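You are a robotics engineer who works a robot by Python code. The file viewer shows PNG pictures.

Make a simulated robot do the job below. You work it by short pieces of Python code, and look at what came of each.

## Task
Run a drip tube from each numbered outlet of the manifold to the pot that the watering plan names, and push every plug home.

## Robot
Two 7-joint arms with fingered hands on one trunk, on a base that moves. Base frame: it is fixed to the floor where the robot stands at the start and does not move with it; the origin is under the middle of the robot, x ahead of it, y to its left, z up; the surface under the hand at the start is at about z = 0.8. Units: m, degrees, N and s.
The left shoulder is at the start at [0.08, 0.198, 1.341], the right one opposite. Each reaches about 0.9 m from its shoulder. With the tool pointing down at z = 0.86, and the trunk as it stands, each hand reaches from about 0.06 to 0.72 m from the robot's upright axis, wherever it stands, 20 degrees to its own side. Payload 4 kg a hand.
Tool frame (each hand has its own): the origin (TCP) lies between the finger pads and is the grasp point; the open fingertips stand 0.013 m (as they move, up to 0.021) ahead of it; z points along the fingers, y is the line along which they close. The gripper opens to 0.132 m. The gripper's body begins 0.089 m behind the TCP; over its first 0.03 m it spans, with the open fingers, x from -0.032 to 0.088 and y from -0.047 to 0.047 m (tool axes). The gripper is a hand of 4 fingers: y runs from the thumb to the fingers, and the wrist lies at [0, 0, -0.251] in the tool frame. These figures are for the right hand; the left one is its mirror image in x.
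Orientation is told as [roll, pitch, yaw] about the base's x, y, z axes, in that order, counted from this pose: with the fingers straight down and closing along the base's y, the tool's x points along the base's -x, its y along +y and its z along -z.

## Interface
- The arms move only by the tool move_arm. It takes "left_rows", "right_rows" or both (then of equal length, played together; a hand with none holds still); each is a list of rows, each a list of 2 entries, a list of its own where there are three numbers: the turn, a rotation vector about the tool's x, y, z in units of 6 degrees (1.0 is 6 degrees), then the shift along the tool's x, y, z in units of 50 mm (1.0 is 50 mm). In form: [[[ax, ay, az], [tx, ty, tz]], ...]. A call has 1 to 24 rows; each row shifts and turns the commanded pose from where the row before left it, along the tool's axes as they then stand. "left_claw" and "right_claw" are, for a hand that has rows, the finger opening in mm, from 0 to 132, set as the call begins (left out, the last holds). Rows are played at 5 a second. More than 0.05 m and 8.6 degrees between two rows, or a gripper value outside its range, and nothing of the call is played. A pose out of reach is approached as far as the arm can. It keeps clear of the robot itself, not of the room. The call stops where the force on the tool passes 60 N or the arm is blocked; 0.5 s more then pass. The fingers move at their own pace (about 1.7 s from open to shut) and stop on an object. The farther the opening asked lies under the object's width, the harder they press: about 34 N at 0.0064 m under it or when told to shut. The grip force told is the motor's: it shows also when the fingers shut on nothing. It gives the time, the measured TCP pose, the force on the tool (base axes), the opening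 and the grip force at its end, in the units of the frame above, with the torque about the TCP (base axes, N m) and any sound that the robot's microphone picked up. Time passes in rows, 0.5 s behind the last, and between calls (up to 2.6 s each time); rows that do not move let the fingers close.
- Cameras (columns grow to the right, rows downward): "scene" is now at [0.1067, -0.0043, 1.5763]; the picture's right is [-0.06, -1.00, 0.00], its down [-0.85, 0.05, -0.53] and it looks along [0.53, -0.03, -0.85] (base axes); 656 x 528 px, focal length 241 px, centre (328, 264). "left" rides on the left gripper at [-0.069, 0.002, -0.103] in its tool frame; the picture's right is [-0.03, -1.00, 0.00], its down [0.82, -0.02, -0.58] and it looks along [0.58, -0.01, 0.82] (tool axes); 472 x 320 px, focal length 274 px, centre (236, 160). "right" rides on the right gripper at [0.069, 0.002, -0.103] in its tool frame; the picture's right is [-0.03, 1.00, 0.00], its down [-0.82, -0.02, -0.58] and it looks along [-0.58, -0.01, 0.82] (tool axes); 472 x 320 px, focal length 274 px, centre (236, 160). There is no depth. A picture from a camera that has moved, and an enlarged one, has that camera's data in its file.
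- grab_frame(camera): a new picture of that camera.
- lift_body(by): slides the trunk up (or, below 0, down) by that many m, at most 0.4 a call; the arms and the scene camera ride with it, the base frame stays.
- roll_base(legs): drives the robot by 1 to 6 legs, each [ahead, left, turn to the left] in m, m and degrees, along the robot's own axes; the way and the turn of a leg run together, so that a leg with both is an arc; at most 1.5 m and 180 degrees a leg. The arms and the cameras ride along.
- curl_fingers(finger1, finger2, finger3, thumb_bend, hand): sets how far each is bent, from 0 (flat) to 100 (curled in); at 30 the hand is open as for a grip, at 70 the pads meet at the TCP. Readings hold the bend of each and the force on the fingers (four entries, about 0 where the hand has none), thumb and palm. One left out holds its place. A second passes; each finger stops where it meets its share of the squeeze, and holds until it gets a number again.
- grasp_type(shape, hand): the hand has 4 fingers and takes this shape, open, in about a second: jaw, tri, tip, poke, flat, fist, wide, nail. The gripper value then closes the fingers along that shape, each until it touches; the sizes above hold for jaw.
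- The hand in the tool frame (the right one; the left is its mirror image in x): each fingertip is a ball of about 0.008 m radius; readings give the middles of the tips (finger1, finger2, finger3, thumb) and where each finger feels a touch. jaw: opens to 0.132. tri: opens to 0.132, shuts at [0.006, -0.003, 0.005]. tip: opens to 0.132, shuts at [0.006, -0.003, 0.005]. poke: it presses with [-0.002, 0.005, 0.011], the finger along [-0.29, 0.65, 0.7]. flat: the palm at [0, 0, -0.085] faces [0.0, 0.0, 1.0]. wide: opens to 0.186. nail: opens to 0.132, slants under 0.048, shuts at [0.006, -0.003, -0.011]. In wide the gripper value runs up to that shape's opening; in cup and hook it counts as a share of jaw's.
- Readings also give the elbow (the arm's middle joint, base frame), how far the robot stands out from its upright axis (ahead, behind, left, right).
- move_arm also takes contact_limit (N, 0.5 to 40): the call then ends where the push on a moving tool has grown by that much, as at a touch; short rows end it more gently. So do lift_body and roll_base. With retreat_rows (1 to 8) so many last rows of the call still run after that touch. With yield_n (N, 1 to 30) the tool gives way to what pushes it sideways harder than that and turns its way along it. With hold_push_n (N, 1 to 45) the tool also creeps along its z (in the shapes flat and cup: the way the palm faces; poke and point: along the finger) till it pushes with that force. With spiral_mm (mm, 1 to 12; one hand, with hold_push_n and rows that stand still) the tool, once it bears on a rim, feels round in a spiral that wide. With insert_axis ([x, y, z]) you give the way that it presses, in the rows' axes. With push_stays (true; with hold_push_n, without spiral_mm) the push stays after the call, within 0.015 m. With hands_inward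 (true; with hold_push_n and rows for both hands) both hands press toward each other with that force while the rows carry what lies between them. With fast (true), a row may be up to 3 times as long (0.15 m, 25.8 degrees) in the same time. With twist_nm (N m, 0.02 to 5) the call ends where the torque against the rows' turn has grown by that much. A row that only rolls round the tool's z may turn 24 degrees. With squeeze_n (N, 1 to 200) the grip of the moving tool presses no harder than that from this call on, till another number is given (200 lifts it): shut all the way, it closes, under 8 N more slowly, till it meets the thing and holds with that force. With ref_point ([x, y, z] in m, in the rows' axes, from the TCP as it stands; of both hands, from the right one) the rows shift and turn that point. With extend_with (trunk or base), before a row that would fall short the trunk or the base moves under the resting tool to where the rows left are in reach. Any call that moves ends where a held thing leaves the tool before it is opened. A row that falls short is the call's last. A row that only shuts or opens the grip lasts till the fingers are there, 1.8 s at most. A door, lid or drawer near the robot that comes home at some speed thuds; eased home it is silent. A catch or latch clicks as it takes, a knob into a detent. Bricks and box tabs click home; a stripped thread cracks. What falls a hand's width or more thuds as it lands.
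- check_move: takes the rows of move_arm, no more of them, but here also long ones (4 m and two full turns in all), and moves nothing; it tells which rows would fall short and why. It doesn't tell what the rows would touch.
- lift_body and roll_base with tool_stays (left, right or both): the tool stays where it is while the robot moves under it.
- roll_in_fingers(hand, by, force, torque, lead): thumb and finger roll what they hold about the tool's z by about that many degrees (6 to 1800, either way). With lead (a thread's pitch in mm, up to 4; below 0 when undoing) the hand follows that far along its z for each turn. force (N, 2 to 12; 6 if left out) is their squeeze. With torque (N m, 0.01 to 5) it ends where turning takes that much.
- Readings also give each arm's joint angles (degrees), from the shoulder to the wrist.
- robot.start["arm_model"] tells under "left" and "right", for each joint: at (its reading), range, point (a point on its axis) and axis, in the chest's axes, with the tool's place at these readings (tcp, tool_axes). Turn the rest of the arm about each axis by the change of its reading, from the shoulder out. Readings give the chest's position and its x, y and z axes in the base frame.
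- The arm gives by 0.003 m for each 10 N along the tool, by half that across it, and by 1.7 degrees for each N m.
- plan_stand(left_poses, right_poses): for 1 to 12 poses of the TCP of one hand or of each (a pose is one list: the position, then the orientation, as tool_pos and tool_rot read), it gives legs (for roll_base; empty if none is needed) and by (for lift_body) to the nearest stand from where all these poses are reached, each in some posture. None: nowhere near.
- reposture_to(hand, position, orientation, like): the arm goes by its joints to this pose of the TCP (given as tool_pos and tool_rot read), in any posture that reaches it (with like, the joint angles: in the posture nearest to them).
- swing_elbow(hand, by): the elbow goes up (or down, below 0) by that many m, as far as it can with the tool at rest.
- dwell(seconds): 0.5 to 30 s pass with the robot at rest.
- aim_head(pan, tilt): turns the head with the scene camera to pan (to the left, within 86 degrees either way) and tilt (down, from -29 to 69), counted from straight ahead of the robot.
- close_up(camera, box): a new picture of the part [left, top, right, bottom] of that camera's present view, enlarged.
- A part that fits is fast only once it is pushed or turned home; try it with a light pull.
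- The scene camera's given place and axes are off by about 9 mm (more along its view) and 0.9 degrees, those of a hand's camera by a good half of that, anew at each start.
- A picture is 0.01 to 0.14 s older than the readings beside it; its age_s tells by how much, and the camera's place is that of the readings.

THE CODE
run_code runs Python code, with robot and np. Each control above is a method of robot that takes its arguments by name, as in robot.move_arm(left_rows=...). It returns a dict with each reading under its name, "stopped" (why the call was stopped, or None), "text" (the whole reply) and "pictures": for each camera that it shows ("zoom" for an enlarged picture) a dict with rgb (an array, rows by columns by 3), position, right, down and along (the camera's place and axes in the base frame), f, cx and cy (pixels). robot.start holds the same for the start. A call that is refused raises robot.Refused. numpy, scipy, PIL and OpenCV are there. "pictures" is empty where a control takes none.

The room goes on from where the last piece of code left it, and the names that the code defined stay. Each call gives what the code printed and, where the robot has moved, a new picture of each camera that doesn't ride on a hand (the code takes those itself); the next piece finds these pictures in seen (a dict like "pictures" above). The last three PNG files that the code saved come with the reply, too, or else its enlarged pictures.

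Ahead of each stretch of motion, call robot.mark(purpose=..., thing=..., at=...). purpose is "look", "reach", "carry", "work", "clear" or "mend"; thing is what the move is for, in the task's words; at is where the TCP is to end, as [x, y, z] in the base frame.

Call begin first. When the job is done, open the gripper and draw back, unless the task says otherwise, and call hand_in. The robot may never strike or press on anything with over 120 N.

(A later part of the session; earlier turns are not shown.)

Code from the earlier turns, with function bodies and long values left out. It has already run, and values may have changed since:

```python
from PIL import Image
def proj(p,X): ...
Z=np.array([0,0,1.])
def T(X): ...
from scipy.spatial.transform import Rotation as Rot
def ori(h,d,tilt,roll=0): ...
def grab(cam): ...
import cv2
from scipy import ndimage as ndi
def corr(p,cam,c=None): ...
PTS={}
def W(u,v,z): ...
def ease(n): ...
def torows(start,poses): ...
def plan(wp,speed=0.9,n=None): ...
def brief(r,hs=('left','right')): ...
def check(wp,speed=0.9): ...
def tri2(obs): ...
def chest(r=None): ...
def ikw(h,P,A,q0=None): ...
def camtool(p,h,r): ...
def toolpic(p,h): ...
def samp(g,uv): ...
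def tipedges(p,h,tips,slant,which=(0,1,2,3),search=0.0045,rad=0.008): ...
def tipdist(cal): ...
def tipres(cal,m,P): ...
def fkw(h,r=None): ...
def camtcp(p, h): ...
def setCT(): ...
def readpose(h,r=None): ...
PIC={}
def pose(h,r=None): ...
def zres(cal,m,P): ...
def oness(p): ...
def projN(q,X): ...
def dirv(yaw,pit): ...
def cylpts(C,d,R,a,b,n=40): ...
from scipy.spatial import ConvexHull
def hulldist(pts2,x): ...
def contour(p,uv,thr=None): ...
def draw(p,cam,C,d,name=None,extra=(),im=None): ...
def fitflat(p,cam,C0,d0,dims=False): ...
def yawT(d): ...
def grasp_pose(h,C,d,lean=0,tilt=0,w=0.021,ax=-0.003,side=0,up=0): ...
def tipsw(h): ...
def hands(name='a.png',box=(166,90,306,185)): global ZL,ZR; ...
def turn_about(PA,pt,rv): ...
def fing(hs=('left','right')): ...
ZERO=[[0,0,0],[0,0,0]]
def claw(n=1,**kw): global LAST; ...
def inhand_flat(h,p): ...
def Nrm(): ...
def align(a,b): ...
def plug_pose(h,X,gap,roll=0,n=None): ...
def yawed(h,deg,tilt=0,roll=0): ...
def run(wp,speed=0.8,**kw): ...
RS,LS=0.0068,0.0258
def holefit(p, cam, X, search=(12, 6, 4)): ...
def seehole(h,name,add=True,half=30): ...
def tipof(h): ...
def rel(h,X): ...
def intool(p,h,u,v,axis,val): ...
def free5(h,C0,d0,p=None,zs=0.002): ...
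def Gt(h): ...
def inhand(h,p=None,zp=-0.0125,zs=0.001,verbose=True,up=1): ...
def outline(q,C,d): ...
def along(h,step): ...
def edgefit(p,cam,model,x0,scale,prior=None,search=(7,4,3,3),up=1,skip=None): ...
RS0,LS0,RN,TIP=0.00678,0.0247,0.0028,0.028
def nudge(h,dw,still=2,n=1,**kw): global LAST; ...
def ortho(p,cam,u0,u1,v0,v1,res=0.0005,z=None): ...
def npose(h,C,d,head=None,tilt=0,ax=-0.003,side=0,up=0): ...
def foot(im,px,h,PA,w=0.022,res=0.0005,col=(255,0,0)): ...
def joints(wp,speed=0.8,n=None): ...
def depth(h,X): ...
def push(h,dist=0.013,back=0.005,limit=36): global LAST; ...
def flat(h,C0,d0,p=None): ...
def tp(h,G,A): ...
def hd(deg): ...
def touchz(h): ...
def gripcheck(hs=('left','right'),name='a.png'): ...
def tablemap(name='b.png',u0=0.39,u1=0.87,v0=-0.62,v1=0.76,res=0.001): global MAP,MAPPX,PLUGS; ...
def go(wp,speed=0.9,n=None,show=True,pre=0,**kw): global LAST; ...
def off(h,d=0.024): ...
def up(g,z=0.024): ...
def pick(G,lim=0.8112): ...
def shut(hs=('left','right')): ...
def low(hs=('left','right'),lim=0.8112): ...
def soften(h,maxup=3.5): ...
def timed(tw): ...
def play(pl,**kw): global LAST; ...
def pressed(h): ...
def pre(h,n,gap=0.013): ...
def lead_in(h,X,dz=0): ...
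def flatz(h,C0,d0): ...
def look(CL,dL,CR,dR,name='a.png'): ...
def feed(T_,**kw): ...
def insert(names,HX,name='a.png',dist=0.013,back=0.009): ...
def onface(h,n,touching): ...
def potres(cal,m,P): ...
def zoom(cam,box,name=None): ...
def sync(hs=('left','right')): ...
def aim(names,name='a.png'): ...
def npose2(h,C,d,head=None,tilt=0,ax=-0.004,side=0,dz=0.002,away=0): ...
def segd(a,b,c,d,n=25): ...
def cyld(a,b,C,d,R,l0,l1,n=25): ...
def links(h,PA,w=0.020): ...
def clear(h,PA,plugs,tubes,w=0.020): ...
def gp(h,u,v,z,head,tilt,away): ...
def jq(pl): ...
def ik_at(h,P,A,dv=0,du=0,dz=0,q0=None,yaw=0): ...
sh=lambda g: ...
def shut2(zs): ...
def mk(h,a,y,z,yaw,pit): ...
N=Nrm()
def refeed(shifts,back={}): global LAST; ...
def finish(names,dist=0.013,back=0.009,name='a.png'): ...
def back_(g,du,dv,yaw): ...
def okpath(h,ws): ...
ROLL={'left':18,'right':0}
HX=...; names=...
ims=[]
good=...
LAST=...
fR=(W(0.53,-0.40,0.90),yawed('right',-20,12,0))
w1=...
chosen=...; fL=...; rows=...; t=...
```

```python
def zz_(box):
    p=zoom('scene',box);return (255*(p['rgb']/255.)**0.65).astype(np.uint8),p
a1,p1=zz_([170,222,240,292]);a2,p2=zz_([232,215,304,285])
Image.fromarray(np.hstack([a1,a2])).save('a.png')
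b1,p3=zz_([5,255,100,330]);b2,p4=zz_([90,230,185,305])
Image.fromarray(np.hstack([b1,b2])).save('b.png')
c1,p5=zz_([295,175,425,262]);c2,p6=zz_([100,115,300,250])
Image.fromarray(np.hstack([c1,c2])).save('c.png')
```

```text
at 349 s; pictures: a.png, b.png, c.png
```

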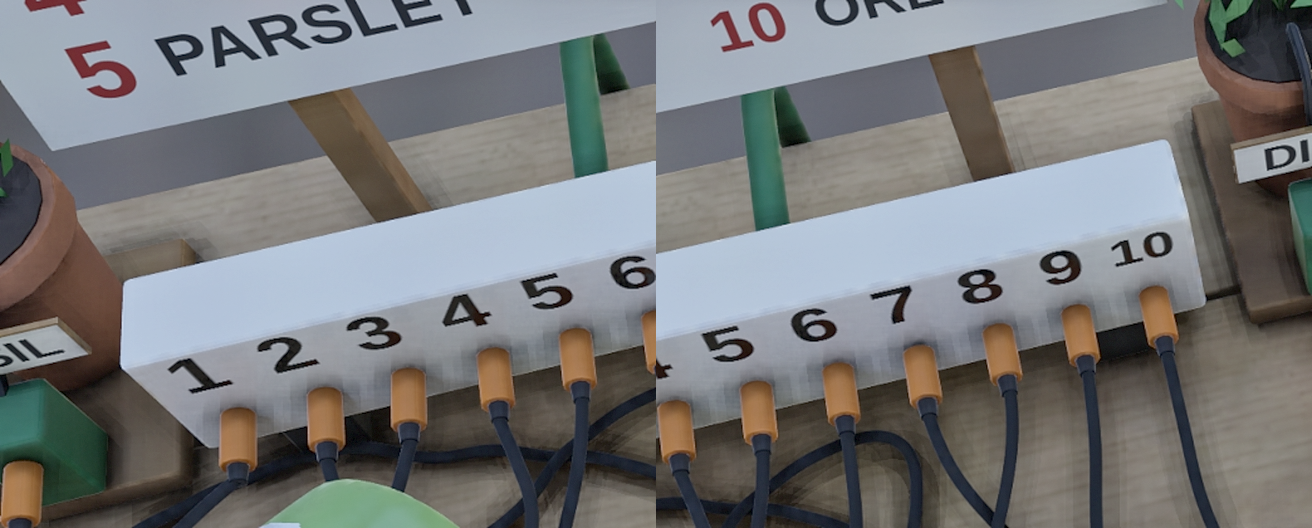

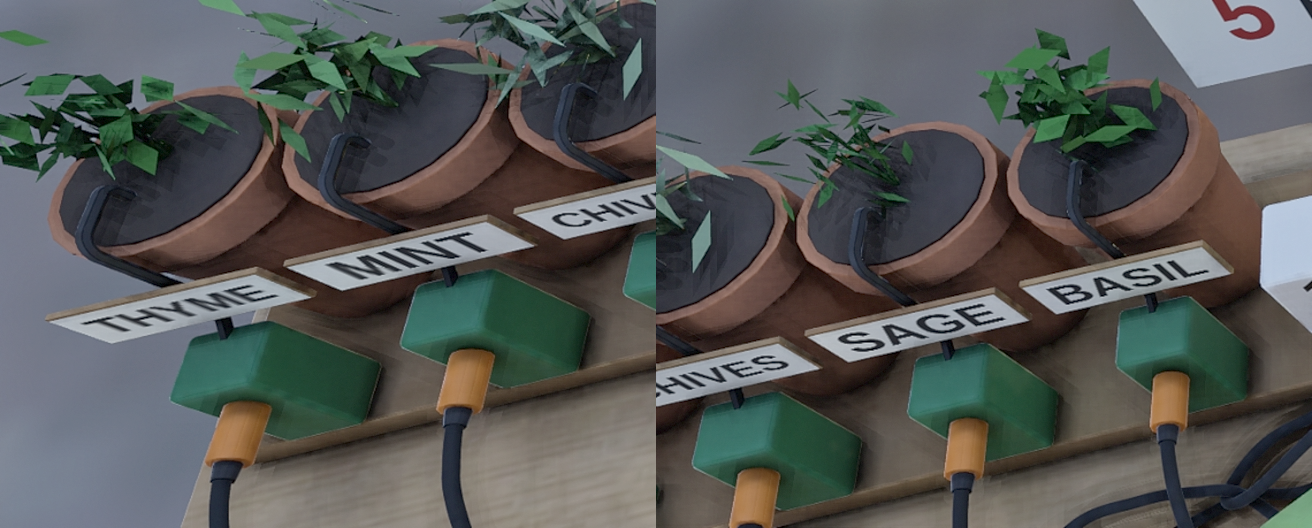

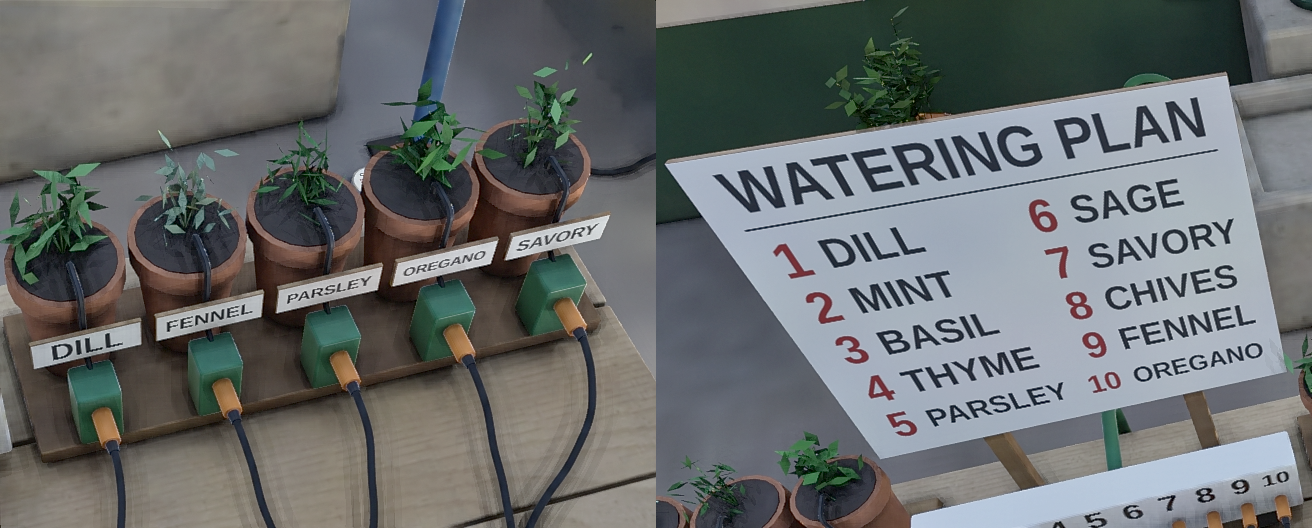

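```python
S=corr(grab('scene'),'scene');ims=[]
order=['o%d'%i for i in range(1,11)]+['THYME','MINT','CHIVES','SAGE','BASIL','DILL','FENNEL','PARSLEY','OREGANO','SAVORY']
N=Nrm();Lf=np.cross(Z,N)
for n_ in order:
    C0=PTS[n_]-N*LS/2;uv=proj(S,C0);b=np.array([uv[0]-27,uv[1]-22,uv[0]+27,uv[1]+22]);b=b+np.array([1,0,1,0])*max(0,-b[0])
    p=zoom('scene',b);q=corr(p,'scene')
    ss=np.arange(0.015,-0.045,-0.0002);ll=np.arange(0.015,-0.015,-0.0002);a_,l_=np.meshgrid(ss,ll,indexing='ij')
    X=PTS[n_]+a_[...,None]*N+l_[...,None]*Lf;x=projN(q,X.reshape(-1,3)).reshape(a_.shape+(2,))-0.5
    im=cv2.remap(p['rgb'],x[...,0].astype(np.float32),x[...,1].astype(np.float32),cv2.INTER_LINEAR)
    a=im.astype(float);m=(a[...,0]-a[...,2]>35)&(a[...,0]>1.35*a[...,1]);lab,k=ndi.label(m);m=lab==np.argmax(np.bincount(lab.ravel())[1:])+1
    yy,xx=np.nonzero(m);print(n_,'sleeve front edge at %.1f mm, side %.1f'%(ss[int(np.percentile(yy,0.5))]*1000,ll[int(xx.mean())]*1000))
    im=(255*(im/255.)**0.65).astype(np.uint8);im[75,::4]=(255,0,0);cv2.putText(im,n_,(2,14),0,0.45,(255,255,0),1);ims.append(im)
Image.fromarray(np.vstack([np.hstack(ims[:10]),np.hstack(ims[10:])])).save('a.png')
fing()
```

```text
o1 sleeve front edge at 4.2 mm, side 0.6
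o2 sleeve front edge at 4.2 mm, side 0.4
o3 sleeve front edge at 3.8 mm, side 1.2
o4 sleeve front edge at 3.8 mm, side 0.2
o5 sleeve front edge at 3.8 mm, side 0.6
o6 sleeve front edge at 3.2 mm, side 0.6
o7 sleeve front edge at 2.2 mm, side 0.4
o8 sleeve front edge at 3.6 mm, side 0.4
o9 sleeve front edge at 3.8 mm, side 0.8
o10 sleeve front edge at 3.8 mm, side 0.8
THYME sleeve front edge at 4.2 mm, side 0.4
MINT sleeve front edge at 3.2 mm, side -0.0
CHIVES sleeve front edge at 4.2 mm, side -0.0
SAGE sleeve front edge at 4.2 mm, side -0.0
BASIL sleeve front edge at 3.4 mm, side 0.4
DILL sleeve front edge at 3.4 mm, side 0.4
FENNEL sleeve front edge at 3.6 mm, side 0.4
PARSLEY sleeve front edge at 3.6 mm, side 0.4
OREGANO sleeve front edge at 3.4 mm, side 0.6
SAVORY sleeve front edge at 3.6 mm, side 1.2
  left w 0.0886 g 0.0 ff [0.0, 0.0, 0.0, 0.0, 0.1, 0.0] tips [[-0.0184, 0.0524, 0.0053], [0.0178, 0.0518, 0.0047], [0.0172, -0.0526, 0.0047], [-0.0187, -0.0528, 0.0051]] touch None
  right w 0.0881 g 0.1 ff [0.0, 0.0, 0.0, 0.0, 0.0, 0.0] tips [[0.0176, 0.0531, 0.0053], [-0.0179, 0.0532, 0.0049], [-0.0178, -0.0535, 0.0045], [0.0195, -0.0532, 0.0049]] touch None
at 349 s; pictures: a.png
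```

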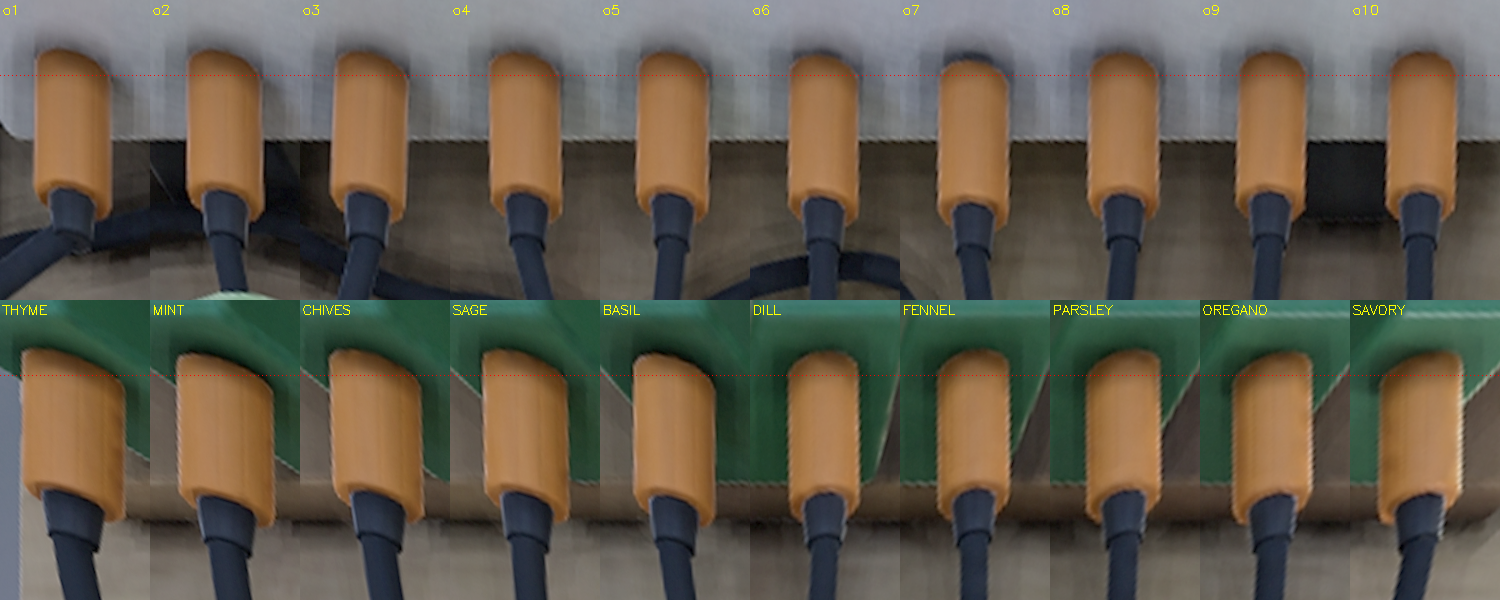

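```python
res_={}
for n_ in order:
    C0=PTS[n_]-N*LS/2;uv=proj(S,C0);b=np.array([uv[0]-27,uv[1]-22,uv[0]+27,uv[1]+22]);b=b+np.array([1,0,1,0])*max(0,-b[0])
    vals=[]
    for rep in range(2):
        p=zoom('scene',b);q=corr(p,'scene');a=p['rgb'].astype(float)
        sc=(a[...,0]-a[...,2])/(a.sum(2)+20);c0=proj(q,C0);ref=np.median(sc[int(c0[1])-8:int(c0[1])+8,int(c0[0])-8:int(c0[0])+8])
        # top line of the sleeve, from the face backward
        ss=np.arange(0.006,-0.034,-0.00005);prof=0
        for dl in (-0.0008,0,0.0008):
            X=PTS[n_]+ss[:,None]*N+0.0064*Z+dl*Lf;x=projN(q,X)-0.5;prof=prof+ndi.map_coordinates(sc,[x[:,1],x[:,0]],order=1)/3
        mid=np.argmin(abs(ss+0.012));lo=prof[:20].mean();i=mid
        while prof[i]>0.5*(ref+lo): i-=1
        j=mid
        while j<len(ss)-1 and prof[j]>0.5*(ref+prof[-20:].min()): j+=1
        vals.append((ss[i]*1000,ss[j]*1000))
    res_[n_]=np.mean(vals,0);print(n_,res_[n_].round(1))
```

```text
o1 [  0.9 -26.9]
o2 [  0.7 -27.3]
o3 [  0.4 -27.6]
o4 [  0.3 -27.9]
o5 [  0.3 -27.9]
o6 [ -0.3 -28.6]
o7 [ -1.4 -29.8]
o8 [  0.2 -28.1]
o9 [  0.3 -27.8]
o10 [  0.3 -27.8]
THYME [  1.1 -27.4]
MINT [  0.2 -29.7]
CHIVES [  1.  -28.3]
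SAGE [  1.  -27.8]
BASIL [  0.2 -28.3]
DILL [  0.6 -27.8]
FENNEL [  0.9 -27.2]
PARSLEY [  0.8 -27.3]
OREGANO [  0.4 -28.2]
SAVORY [  0.5 -28.9]
at 349 s; pictures: 1100_zoom.png, 1101_zoom.png, 1102_zoom.png
```

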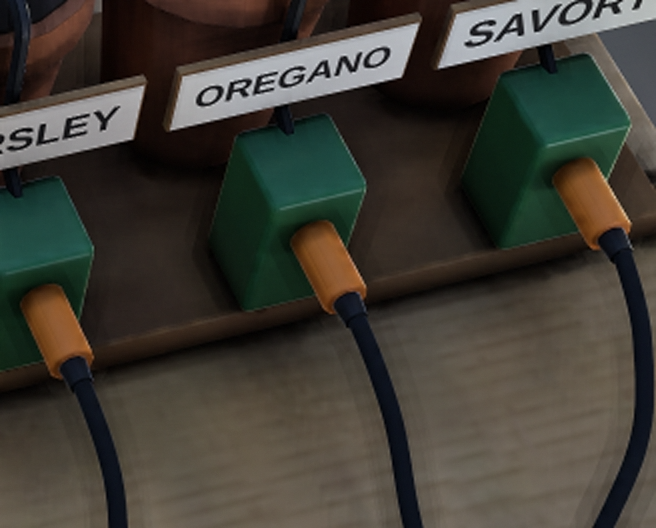

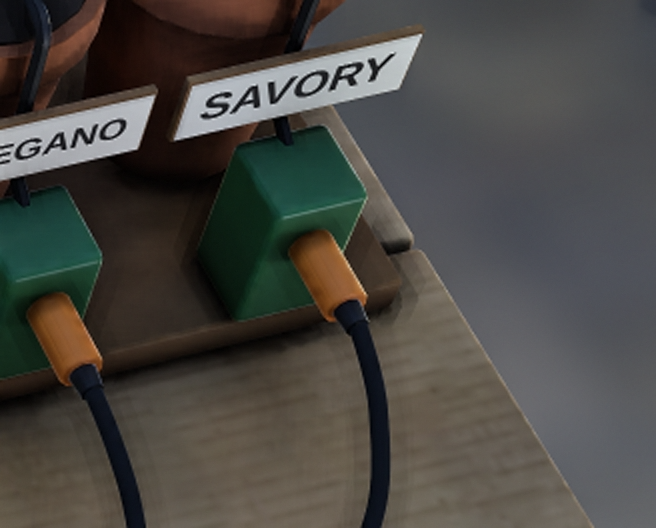

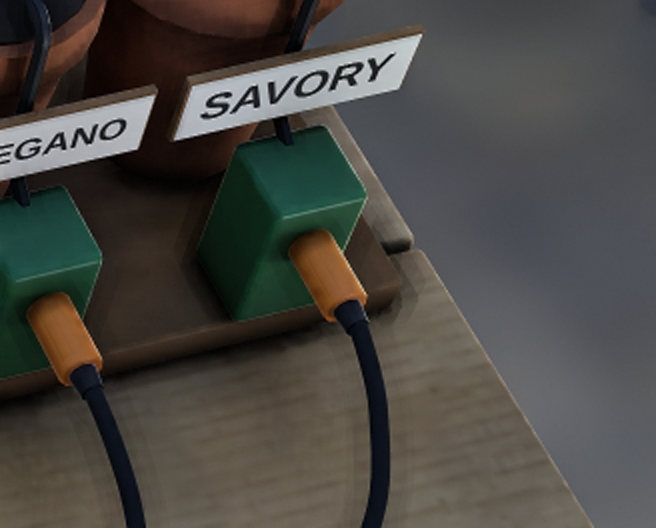

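```python
GV=np.array([0.018,0,-0.0105])
def vpose(n_,s,hh,roll=0,tilt=-2,X=None):
    A=ori('left',N,tilt,roll);upv=Rot.from_rotvec(N*np.radians(roll)).as_matrix()@Z
    G=(PTS[n_] if X is None else X)+N*s+upv*hh;return G-A@GV,A
hv=vpose('o7',-0.042,0.016)
wp={'left':[(W(0.735,0.022,0.875),yawed('left',2,2,0)),hv]}
joints(wp,0.7)
for n_,ro,ti in (('BASIL',0,-2),('MINT',8,0),('MINT',14,2)):
    print(n_,okpath('left',[hv,vpose(n_,-0.06,0.04,ro,ti),vpose(n_,-0.022,0.007,ro,ti)]),ikw('left',*vpose(n_,-0.022,0.007,ro,ti),[20,20,25,55,130,130,20]))
robot.mark(purpose='mend',thing='plug in outlet 7, which stands 1.7 mm proud',at=list(map(float,hv[0])))
r=run(wp,0.6,left_claw=3,squeeze_n=8)
fing(('left',))
def seeplug(n_):
    h='left';C0=PTS[n_]-N*LS/2;uv=proj(corr(PIC[h],h),C0);b=np.array([uv[0]-75,uv[1]-51,uv[0]+75,uv[1]+51])
    b=b+np.array([1,0,1,0])*(max(0,-b[0])-max(0,b[2]-472))+np.array([0,1,0,1])*(max(0,-b[1])-max(0,b[3]-320));p=zoom(h,b);q=corr(p,h)
    im=(255*(p['rgb']/255.)**0.6).astype(np.uint8);pts=outline(q,C0,N)[0]
    cv2.polylines(im,[pts[ConvexHull(pts).vertices].round().astype(np.int32)],True,(0,255,0),1)
    a=p['rgb'].astype(float);sc=(a[...,0]-a[...,2])/(a.sum(2)+20);ll=np.arange(-0.013,0.013,0.00005);out=[]
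    w=np.cross(N,C0-q['position']);w/=np.linalg.norm(w);w*=np.sign(w@Lf)
    for s in (-0.004,-0.007):
        x=projN(q,PTS[n_]+N*s+ll[:,None]*w)-0.5;pr=ndi.map_coordinates(sc,[x[:,1],x[:,0]],order=1);m=np.nonzero(pr>0.5*(np.percentile(pr,80)+np.percentile(pr,10)))[0]
        out.append(((ll[m[0]]+ll[m[-1]])/2,ll[m[-1]]-ll[m[0]]))
    out=np.mean(out,0);print('  ',n_,'sleeve left by %.1f mm, width %.1f'%tuple(out*1000));return PTS[n_]+w*out[0],np.hstack([PIC[h]['rgb'],im])
X7,im=seeplug('o7');Image.fromarray(im).save('a.png')
```

```text
left 7 rows; max err 0.0 min q [ -2. -41.  26.  52. 121. 132.  55.] max q [ -1. -12.  64. 131. 132. 140.  59.] max step [ 1.  8. 15. 14.  2.  3.  3.]
BASIL ok (array([ 37.9995,   4.2915,  48.3941,  47.5652, 133.5763, 127.7628,  19.4851]), np.float64(0.009729634844278053))
MINT ok (array([ 58.6215,  59.5138,  -3.7594,  26.9201, 146.8802,  91.9607,  18.2486]), np.float64(0.003658614544362808))
MINT ok (array([ 57.4545,  45.6478,   4.9803,  39.7155, 142.7517,  94.7711,  17.7902]), np.float64(0.0007072412195911649))
t 350.7 stopped None chest z 1.3139 heard None
   at left [0.7745 0.0126 0.8583] err [-0.1  0.4  2.1] 0.2 rows 8 F [-0.4 -0.1 -0.4]
  left w 0.037 g 0.0 ff [0.1, 0.1, 0.1, 0.0, 0.1, 0.1] tips [[-0.0181, 0.0249, -0.0115], [0.0181, 0.0254, -0.0104], [0.0176, -0.023, -0.012], [-0.0171, -0.0301, -0.0105]] touch None
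   o7 sleeve left by 0.4 mm, width 13.1
at 352 s; pictures: scene, a.png
```

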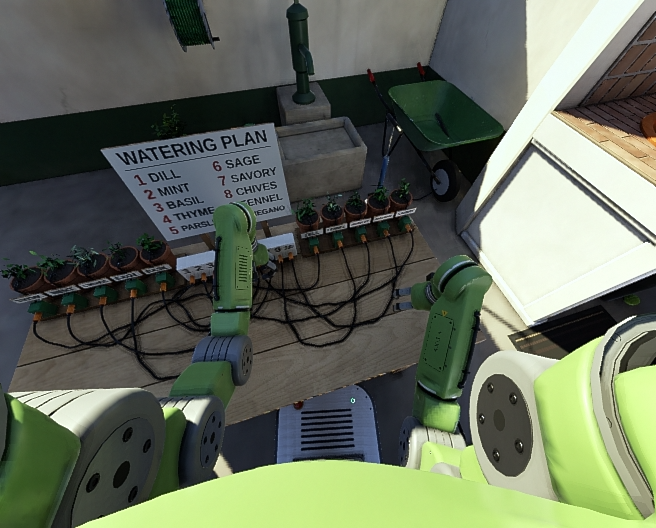

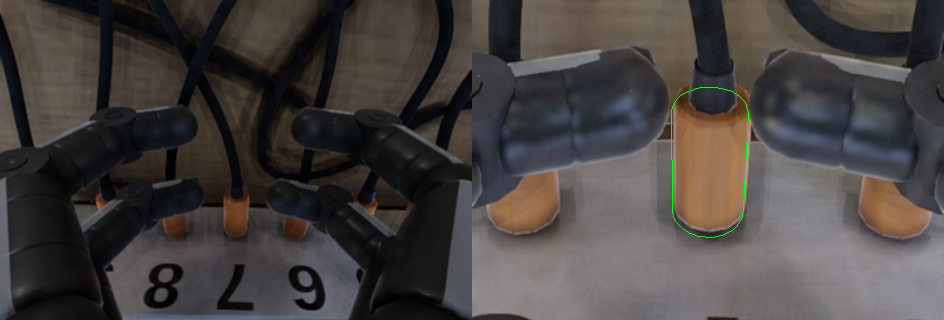

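```python
r=robot.grab_frame(camera='left');print({k:r[k] for k in r if k.startswith('left') and k!='pictures'})
sync()
X7,im=seeplug('o7');Image.fromarray(im).save('a.png');print(T(pose('left')[0]))
```

```text
{}
   o7 sleeve left by 0.5 mm, width 13.1
[0.7745 0.0126 0.8582]
at 352 s; pictures: a.png
```

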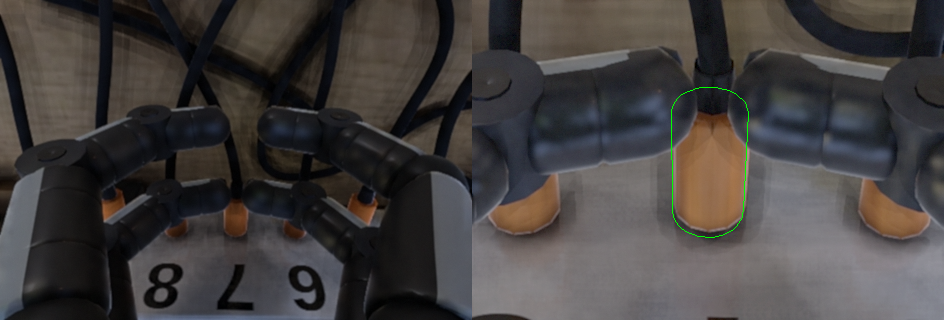

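```python
robot.mark(purpose='work',thing='plug in outlet 7, pressed fully home',at=list(map(float,vpose('o7',-0.030,0.007,X=X7)[0])))
r=go({'left':[vpose('o7',-0.039,0.0075,X=X7)]},n=2,pre=1,left_claw=2,squeeze_n=20)
fing(('left',));print(tipsw('left'),T(X7))
X7b,im=seeplug('o7');Image.fromarray(im).save('a.png')
```

```text
t 353.1 stopped None chest z 1.3143 heard None
   at left [0.7763 0.0131 0.8488] err [-1.3  0.4  1. ] 0.3 rows 2 F [-0.9 -0.2  0.2]
  left w 0.0 g 20.2 ff [0.0, 0.0, 0.0, 0.0, 0.0, 0.0] tips [[-0.018, 0.0045, -0.012], [0.0183, 0.0048, -0.0116], [0.0185, -0.0044, -0.0107], [-0.0194, -0.0061, -0.012]] touch None
[[0.7588 0.0084 0.8614]
 [0.795  0.0084 0.8597]
 [0.7951 0.0176 0.8588]
 [0.7573 0.019  0.8615]] [0.8349 0.0129 0.8501]
   o7 sleeve left by 0.8 mm, width 13.1
at 353 s; pictures: scene, a.png
```

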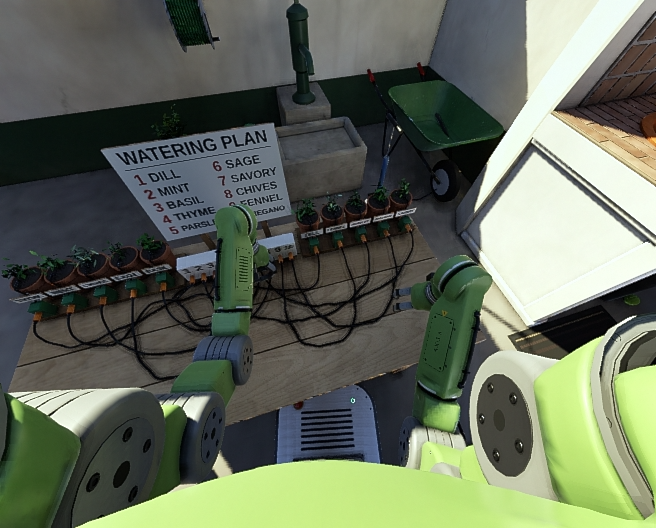

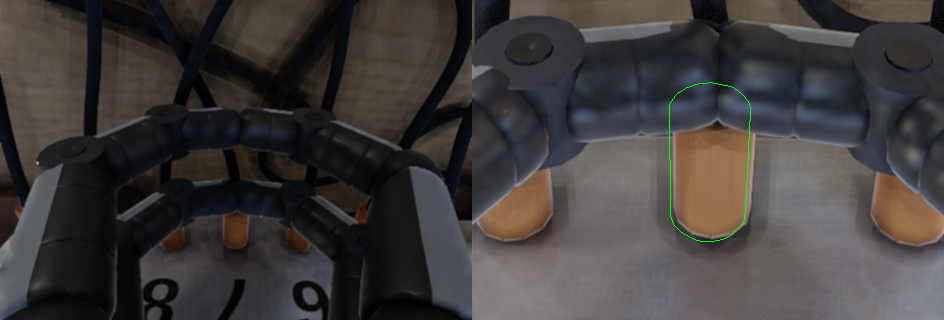

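```python
def vpush(dist,up_=0.0,side=0.0,limit=11,n=6,back=(0.007,0.007)):
    global LAST
    P,A=pose('left');f=A.T@(N*dist+up_*Z+side*Lf)/0.05/n;b=A.T@(-N*back[0]+back[1]*Z)/0.05
    rows=[[[0,0,0],list(map(float,f))]]*n+[ZERO,[[0,0,0],list(map(float,b))]]
    LAST=robot.move_arm(left_rows=rows,contact_limit=limit,retreat_rows=1);sync()
    print('t',LAST['clock'],'heard',LAST.get('heard'),'stopped',LAST['stopped'],'moved',(T(pose('left')[0]-P)*1000).round(1),'F',T(np.array(LAST['left_contact_force'])).round(1))
def gapcam(ns,h='left'):
    # front edge of the sleeve's top line against the socket face, from the hand camera
    out={}
    for n_ in ns:
        uv=proj(corr(PIC[h],h),PTS[n_]);b=np.array([uv[0]-40,uv[1]-27,uv[0]+40,uv[1]+27]);b=b+np.array([1,0,1,0])*(max(0,-b[0])-max(0,b[2]-472))+np.array([0,1,0,1])*(max(0,-b[1])-max(0,b[3]-320))
        p=zoom(h,b);q=corr(p,h);a=p['rgb'].astype(float);sc=(a[...,0]-a[...,2])/(a.sum(2)+20)
        ss=np.arange(0.006,-0.008,0.-0.00005);x=projN(q,PTS[n_]+ss[:,None]*N+0.0064*Z)-0.5;pr=ndi.map_coordinates(ndi.gaussian_filter(sc,1.5),[x[:,1],x[:,0]],order=1)
        th=0.5*(pr[:20].mean()+pr[-40:].mean());i=len(ss)-40
        while pr[i]>th and i>0: i-=1
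        out[n_]=round(float(ss[i]*1000),1)
    print('  front edges mm',out);return out
gapcam(['o6','o7','o8'])
vpush(0.012,up_=0.0008,side=0.0003)
X7b,im=seeplug('o7');Image.fromarray(im).save('a.png');gapcam(['o6','o7','o8'])
```

```text
front edges mm {'o6': -0.3, 'o7': -1.4, 'o8': 0.9}
t 355.2 heard None stopped None moved [-2.4  0.8  4.7] F [-0.4  0.5  1. ]
   o7 sleeve left by 0.9 mm, width 13.0
  front edges mm {'o6': -2.0, 'o7': -1.1, 'o8': 5.0}
at 355 s; pictures: scene, a.png
```

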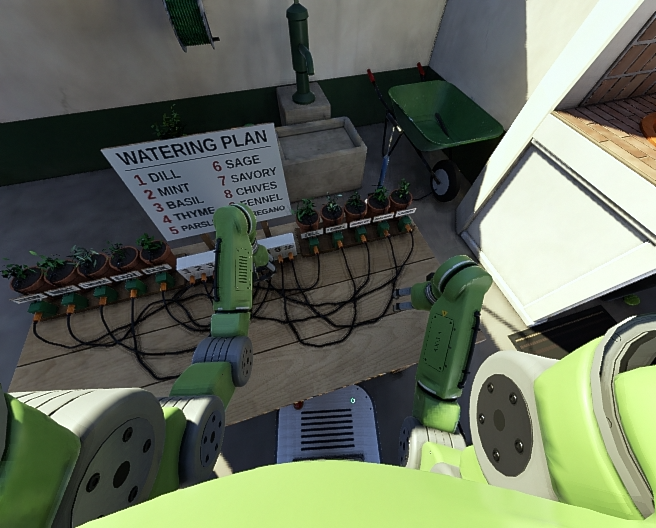

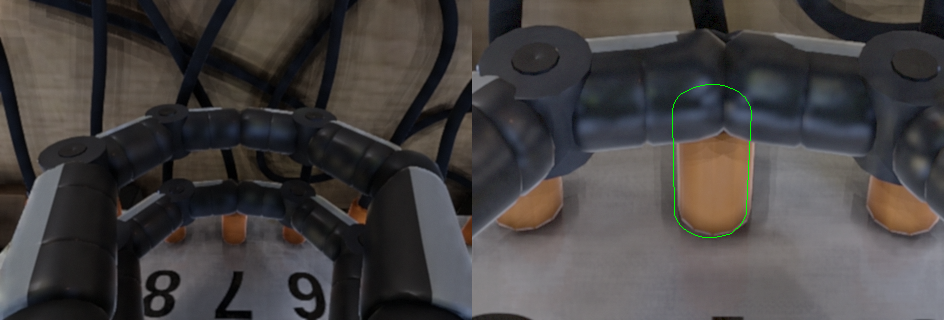

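```python
print(LAST['text'][:400])
p=zoom('left',(155,205,315,270));a=p['rgb'];im=(255*(a/255.)**0.6).astype(np.uint8)
ims=[]
for n_ in ('o8','o7','o6'):
    uv=proj(corr(PIC['left'],'left'),PTS[n_]);p=zoom('left',[uv[0]-30,uv[1]-25,uv[0]+30,uv[1]+16]);q=corr(p,'left')
    i2=(255*(p['rgb']/255.)**0.6).astype(np.uint8)
    th=np.linspace(0.15,np.pi-0.15,15)
    for x in projN(q,PTS[n_]+RS0*(np.cos(th)[:,None]*Lf+np.sin(th)[:,None]*Z)): cv2.circle(i2,(int(x[0]),int(x[1])),1,(0,255,0),-1)
    ims.append(i2)
Image.fromarray(np.hstack(ims)).save('a.png')
```

```text
clock: 355.2
left_tool_pos: [0.766, -0.1152, 0.8528]
left_tool_rot: [-0.2, -1.9, 170.8]
left_contact_force: [-0.3, 0.6, 1.0]
left_wrist_torque: [-0.01, 0.01, 0.02]
left_width: 0.0
left_grasp_force: 20.0
left_shape: nail
left_bend: [76.0, 76.0, 76.0, 86.0]
left_finger forces: [0.0, 0.0, 0.0, 0.0, 0.0, 0.0]
left_fingertips: [[-0.018, 0.0045, -0.012], [0.0177, 0.0053, -0.0119], [0.0171, -0.0051, -0.0
at 355 s; pictures: a.png
```

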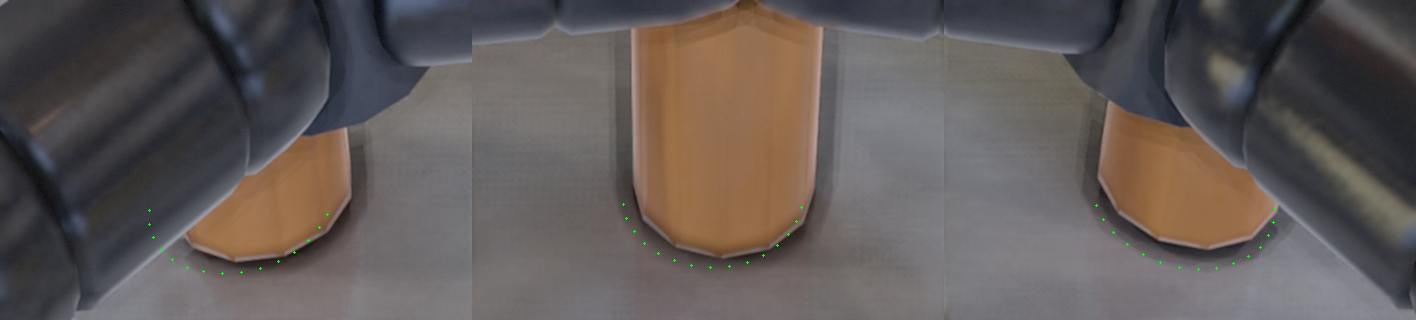

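```python
X6=PTS['o6']+(X7b-PTS['o7'])*0.8
robot.mark(purpose='work',thing='plug in outlet 6, pressed fully home',at=list(map(float,vpose('o6',-0.034,0.009,X=X6)[0])))
r=go({'left':[vpose('o6',-0.043,0.017,X=X6-0.012*Lf),vpose('o6',-0.040,0.0085,X=X6)]},n=4)
print(tipsw('left')[1:3],T(X6),LAST.get('left_touch'))
X6b,im=seeplug('o6')
tm=tipsw('left')[1:3].mean(0);e=T(X6b)-tm;print('offset',(e*1000).round(1))
if abs(e[1])<0.0025 and -0.012<e[2]<-0.007:
    vpush(0.011,up_=float(np.clip((e[2]+0.0095)*1.5,-0.002,0.002)),side=float(e[1]))
def rings(ns,name='a.png'):
    ims=[]
    for n_ in ns:
        uv=proj(corr(PIC['left'],'left'),PTS[n_]);p=zoom('left',[uv[0]-30,uv[1]-25,uv[0]+30,uv[1]+16]);q=corr(p,'left')
        i2=(255*(p['rgb']/255.)**0.6).astype(np.uint8);th=np.linspace(0.15,np.pi-0.15,15)
        for x in projN(q,PTS[n_]+RS0*(np.cos(th)[:,None]*Lf+np.sin(th)[:,None]*Z)): cv2.circle(i2,(int(x[0]),int(x[1])),1,(0,255,0),-1)
        ims.append(i2)
    return np.hstack(ims)
Image.fromarray(rings(('o7','o6','o5'))).save('a.png')
```

```text
t 357.0 stopped None chest z 1.3107 heard None
   at left [0.7736 0.0479 0.8496] err [-2.8 -1.   0.8] 0.4 rows 4 F [-0.8  0.5 -0.9]
[[0.7917 0.0427 0.8608]
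 [0.7911 0.0531 0.8608]] [0.8347 0.0492 0.8501] None
   o6 sleeve left by 0.4 mm, width 12.9
offset [ 43.3   1.  -10.7]
t 359.3 heard None stopped None moved [4.9 0.5 5.8] F [-0.8 -0.2 -0.6]
at 359 s; pictures: scene, a.png
```

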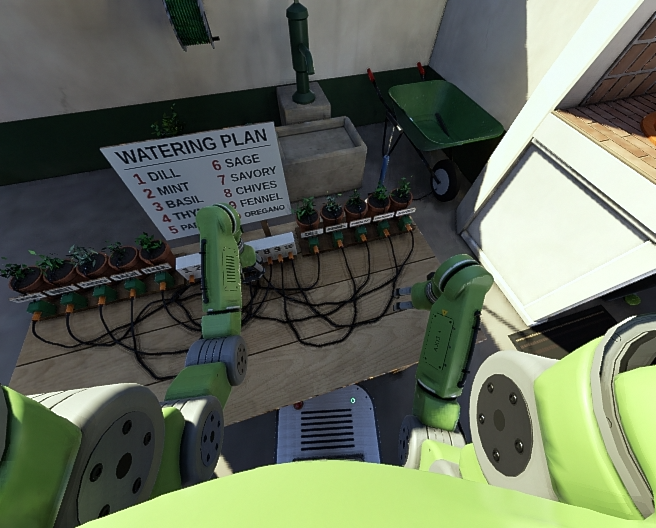

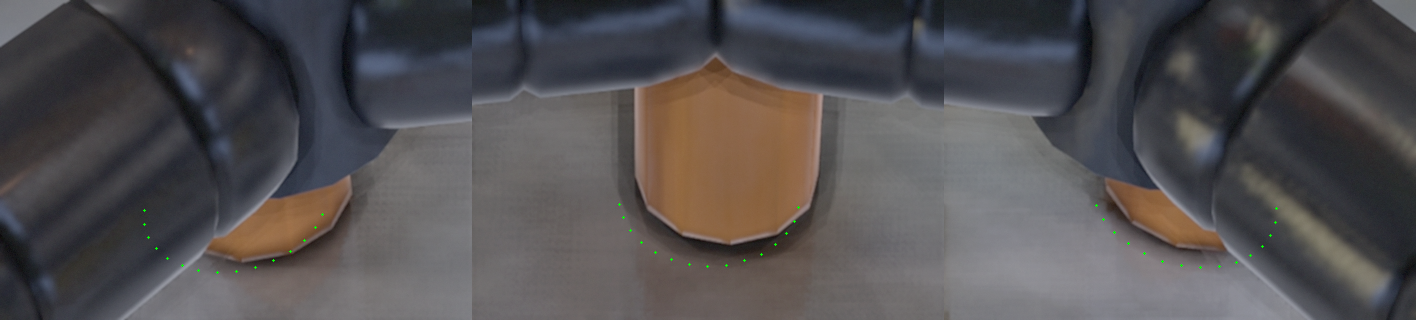

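```python
def settle(X,s=-0.039,hh=0.009,n=2,roll=0):
    upv=Rot.from_rotvec(N*np.radians(roll)).as_matrix()@Z
    P,A=pose('left');tm=P+A@np.array([0.018,0,-0.0114]);return go({'left':[(P+X+N*s+upv*hh-tm,A)]},n=n)
def offs(X,roll=0):
    R_=Rot.from_rotvec(N*np.radians(roll)).as_matrix();P,A=pose('left');e=P+A@np.array([0.018,0,-0.0114])-X
    o=np.array([e@N,e@(R_@Lf),e@(R_@Z)]);print('  tips s,left,h',(o*1000).round(1),LAST.get('left_touch'));return o
settle(X6b,s=-0.040,hh=0.0085);o=offs(X6b)
vpush(-0.027-o[0],up_=float(np.clip(0.009-o[2],-0.002,0.002)),side=float(-o[1]))
offs(X6b)
Image.fromarray(rings(('o7','o6','o5'))).save('a.png')
```

```text
t 360.0 stopped None chest z 1.3107 heard None
   at left [0.7769 0.0481 0.8486] err [ 0.6 -0.5  0.7] 0.2 rows 2 F [-0.1 -0.6 -0.1]
  tips s,left,h [-39.4  -0.5   9.1] None
t 362.2 heard None stopped None moved [-3.6  0.3  6.7] F [ 0.4 -0.4  0.2]
  tips s,left,h [-43.   -0.2  15.9] None
at 362 s; pictures: scene, a.png
```

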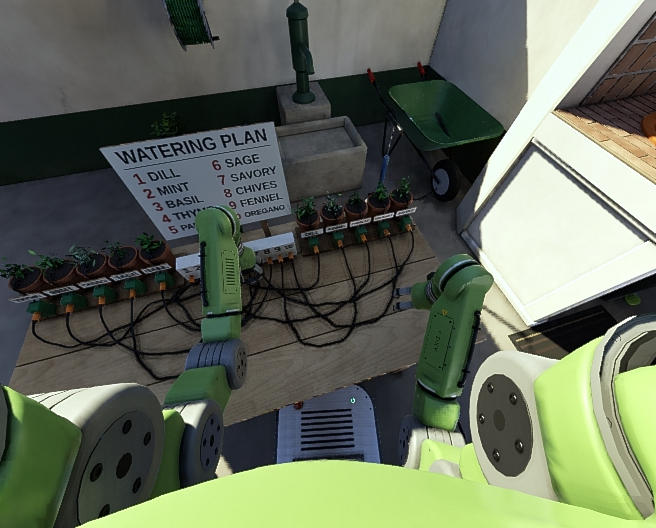

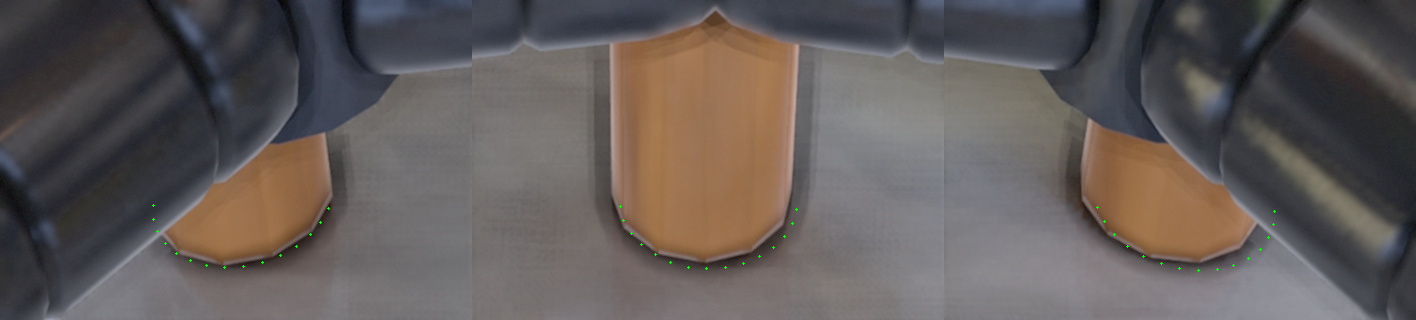

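```python
def pressplug(n_,via,roll=0,tilt=-2):
    g_=vpose(n_,-0.041,0.0088,roll,tilt)
    robot.mark(purpose='work',thing='plug in the %s socket, pressed fully home'%n_,at=list(map(float,vpose(n_,-0.035,0.009,roll,tilt)[0])))
    r=run({'left':via+[vpose(n_,-0.046,0.018,roll,tilt),g_]},0.7)
    if r is None or r['stopped']: return
    X,im=seeplug(n_);o=offs(X,roll);i1=rings((n_,))
    if abs(o[1])>0.002 or abs(o[2]-0.009)>0.0012:
        settle(X,s=-0.040,hh=0.0087,n=1,roll=roll);o=offs(X,roll)
    R_=Rot.from_rotvec(N*np.radians(roll)).as_matrix();c_=(R_@Z)*float(np.clip(0.009-o[2],-0.002,0.002))-(R_@Lf)*o[1]
    vpush(-0.027-o[0],up_=float(c_[2]),side=float(c_@Lf));offs(X,roll)
    Image.fromarray(np.vstack([im,np.hstack([i1,rings((n_,))])])).save('a.png')
pressplug('BASIL',[(vpose('o4',-0.058,0.028)[0],vpose('o4',-0.058,0.028)[1]),vpose('BASIL',-0.056,0.028,X=PTS['BASIL']-0.05*Lf)])
```

```text
t 364.6 stopped None chest z 1.314 heard None
   at left [0.7718 0.3185 0.8491] err [-2.2  1.9  0. ] 0.2 rows 10 F [-0.1 -0.9  0.9]
   BASIL sleeve left by 0.5 mm, width 14.2
  tips s,left,h [-43.2   1.5   9.7] None
t 366.9 heard None stopped None moved [ 1.1 -1.6  6.1] F [ 0.5 -0.5 -0.5]
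  tips s,left,h [-42.1  -0.1  15.8] None
at 367 s; pictures: scene, a.png
```

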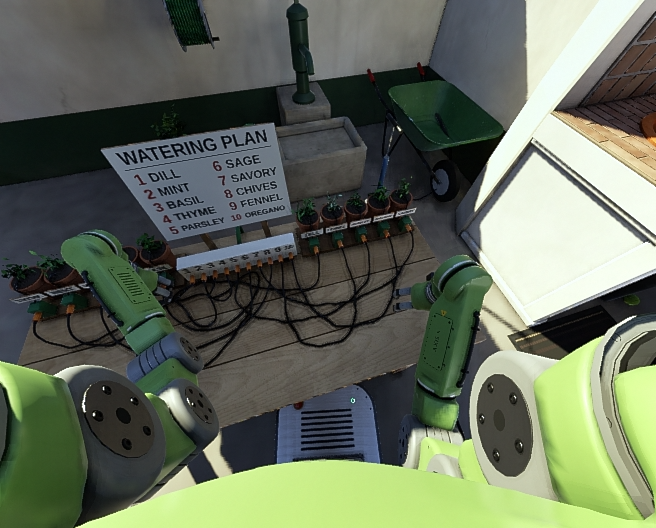

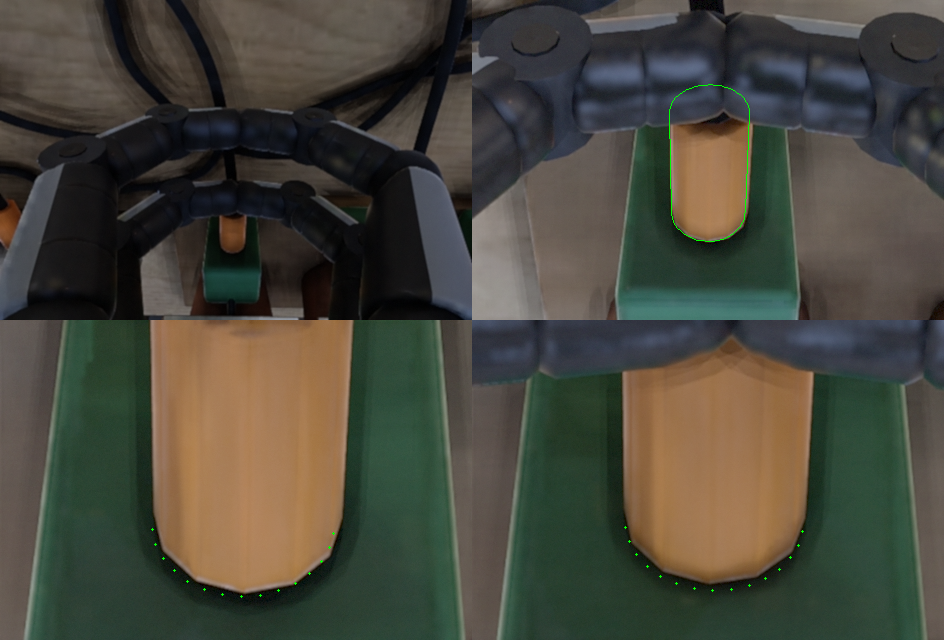

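```python
pressplug('MINT',[vpose('SAGE',-0.058,0.030,4,0),vpose('MINT',-0.056,0.028,12,0,X=PTS['MINT']-0.045*Lf)],roll=14,tilt=0)
```

```text
t 369.5 stopped None chest z 1.3084 heard None
   at left [0.7734 0.5807 0.8483] err [ 0.3 -0.3 -0.3] 0.1 rows 10 F [0.2 0.5 0.4]
   MINT sleeve left by -0.9 mm, width 14.4
  tips s,left,h [-40.7   0.5   9.5] None
t 371.9 heard None stopped None moved [-1.6  0.9  6.5] F [-0.1  0.2 -0.2]
  tips s,left,h [-42.4   3.   15.6] None
at 372 s; pictures: scene, a.png
```

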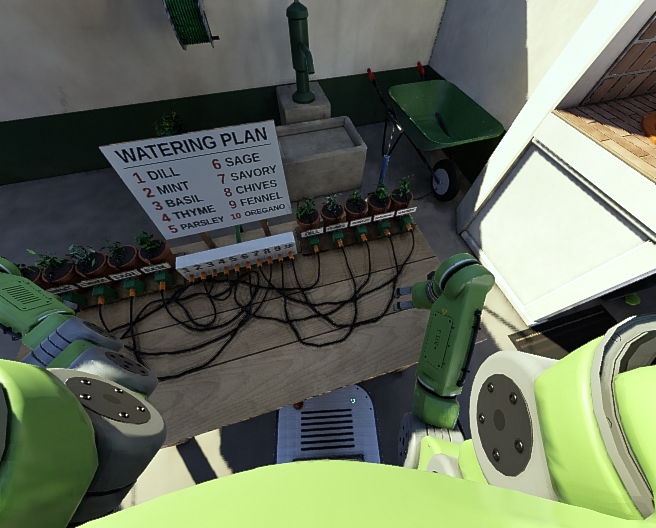

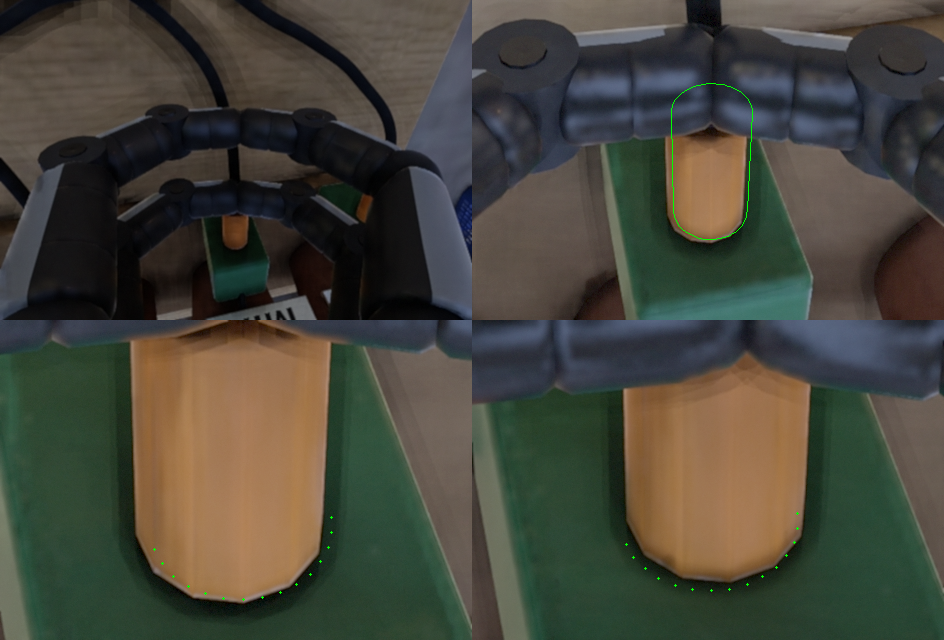

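```python
fL=(W(0.58,0.50,0.895),yawed('left',15,10,0))
wp={'left':[(W(0.735,0.572,0.885),yawed('left',2,3,10)),fL]}
joints(wp,0.8)
robot.mark(purpose='clear',thing='plug in the MINT socket',at=list(map(float,fL[0])))
r=run(wp,0.75,left_claw=90,squeeze_n=32)
S=corr(grab('scene'),'scene');ims=[]
for n_ in order:
    C0=PTS[n_]-N*LS/2;uv=proj(S,C0);b=np.array([uv[0]-27,uv[1]-22,uv[0]+27,uv[1]+22]);b=b+np.array([1,0,1,0])*max(0,-b[0])
    p=zoom('scene',b);q=corr(p,'scene');a=p['rgb'].astype(float)
    sc=(a[...,0]-a[...,2])/(a.sum(2)+20);c0=proj(q,C0);ref=np.median(sc[int(c0[1])-8:int(c0[1])+8,int(c0[0])-8:int(c0[0])+8])
    ss=np.arange(0.006,-0.034,-0.00005);prof=0
    for dl in (-0.0008,0,0.0008):
        x=projN(q,PTS[n_]+ss[:,None]*N+0.0064*Z+dl*Lf)-0.5;prof=prof+ndi.map_coordinates(sc,[x[:,1],x[:,0]],order=1)/3
    i=np.argmin(abs(ss+0.012));lo=prof[:20].mean()
    while i>0 and prof[i]>0.5*(ref+lo): i-=1
    print(n_,'front edge %.1f mm (before %.1f)'%(ss[i]*1000,res_[n_][0]))
    s2=np.arange(0.015,-0.045,-0.0002);ll=np.arange(0.015,-0.015,-0.0002);a_,l_=np.meshgrid(s2,ll,indexing='ij')
    x=projN(q,(PTS[n_]+a_[...,None]*N+l_[...,None]*Lf).reshape(-1,3)).reshape(a_.shape+(2,))-0.5
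    im=cv2.remap(p['rgb'],x[...,0].astype(np.float32),x[...,1].astype(np.float32),cv2.INTER_LINEAR)
    im=(255*(im/255.)**0.65).astype(np.uint8);cv2.putText(im,n_,(2,14),0,0.45,(255,255,0),1);ims.append(im)
Image.fromarray(np.vstack([np.hstack(ims[:10]),np.hstack(ims[10:])])).save('a.png')
tablemap();fing()
```

```text
left 7 rows; max err 0.0 min q [ 58. -13.  10.  46. 135. 105.  -9.] max q [ 79.  40.  61.  65. 138. 135.  12.] max step [ 4. 13. 18.  6.  1.  9.  6.]
t 374.0 stopped None chest z 1.3027 heard None
   at left [0.5799 0.5007 0.8961] err [-0.1  0.7  1.1] 0.3 rows 8 F [-0.8 -0.1 -0.9]
o1 front edge 0.6 mm (before 0.9)
o2 front edge 0.5 mm (before 0.7)
o3 front edge 0.2 mm (before 0.4)
o4 front edge 0.1 mm (before 0.3)
o5 front edge 0.1 mm (before 0.3)
o6 front edge 0.1 mm (before -0.3)
o7 front edge 0.4 mm (before -1.4)
o8 front edge -0.0 mm (before 0.2)
o9 front edge 0.1 mm (before 0.3)
o10 front edge 0.1 mm (before 0.3)
THYME front edge 0.8 mm (before 1.1)
MINT front edge 0.7 mm (before 0.2)
CHIVES front edge 0.7 mm (before 1.0)
SAGE front edge 0.7 mm (before 1.0)
BASIL front edge 0.7 mm (before 0.2)
DILL front edge 0.4 mm (before 0.6)
FENNEL front edge 0.8 mm (before 0.9)
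PARSLEY front edge 0.7 mm (before 0.8)
OREGANO front edge 0.4 mm (before 0.4)
SAVORY front edge 0.4 mm (before 0.5)
[]
  left w 0.0888 g 0.1 ff [0.0, 0.0, 0.0, 0.0, 0.0, 0.1] tips [[-0.0181, 0.0533, 0.0045], [0.0176, 0.0529, 0.005], [0.0186, -0.0528, 0.0052], [-0.0189, -0.0541, 0.0056]] touch None
  right w 0.0881 g 0.0 ff [0.0, 0.0, 0.0, 0.0, 0.0, 0.1] tips [[0.0176, 0.0531, 0.0053], [-0.0179, 0.0532, 0.0049], [-0.0178, -0.0535, 0.0045], [0.0195, -0.0532, 0.0049]] touch None
at 374 s; pictures: scene, a.png, b.png
```

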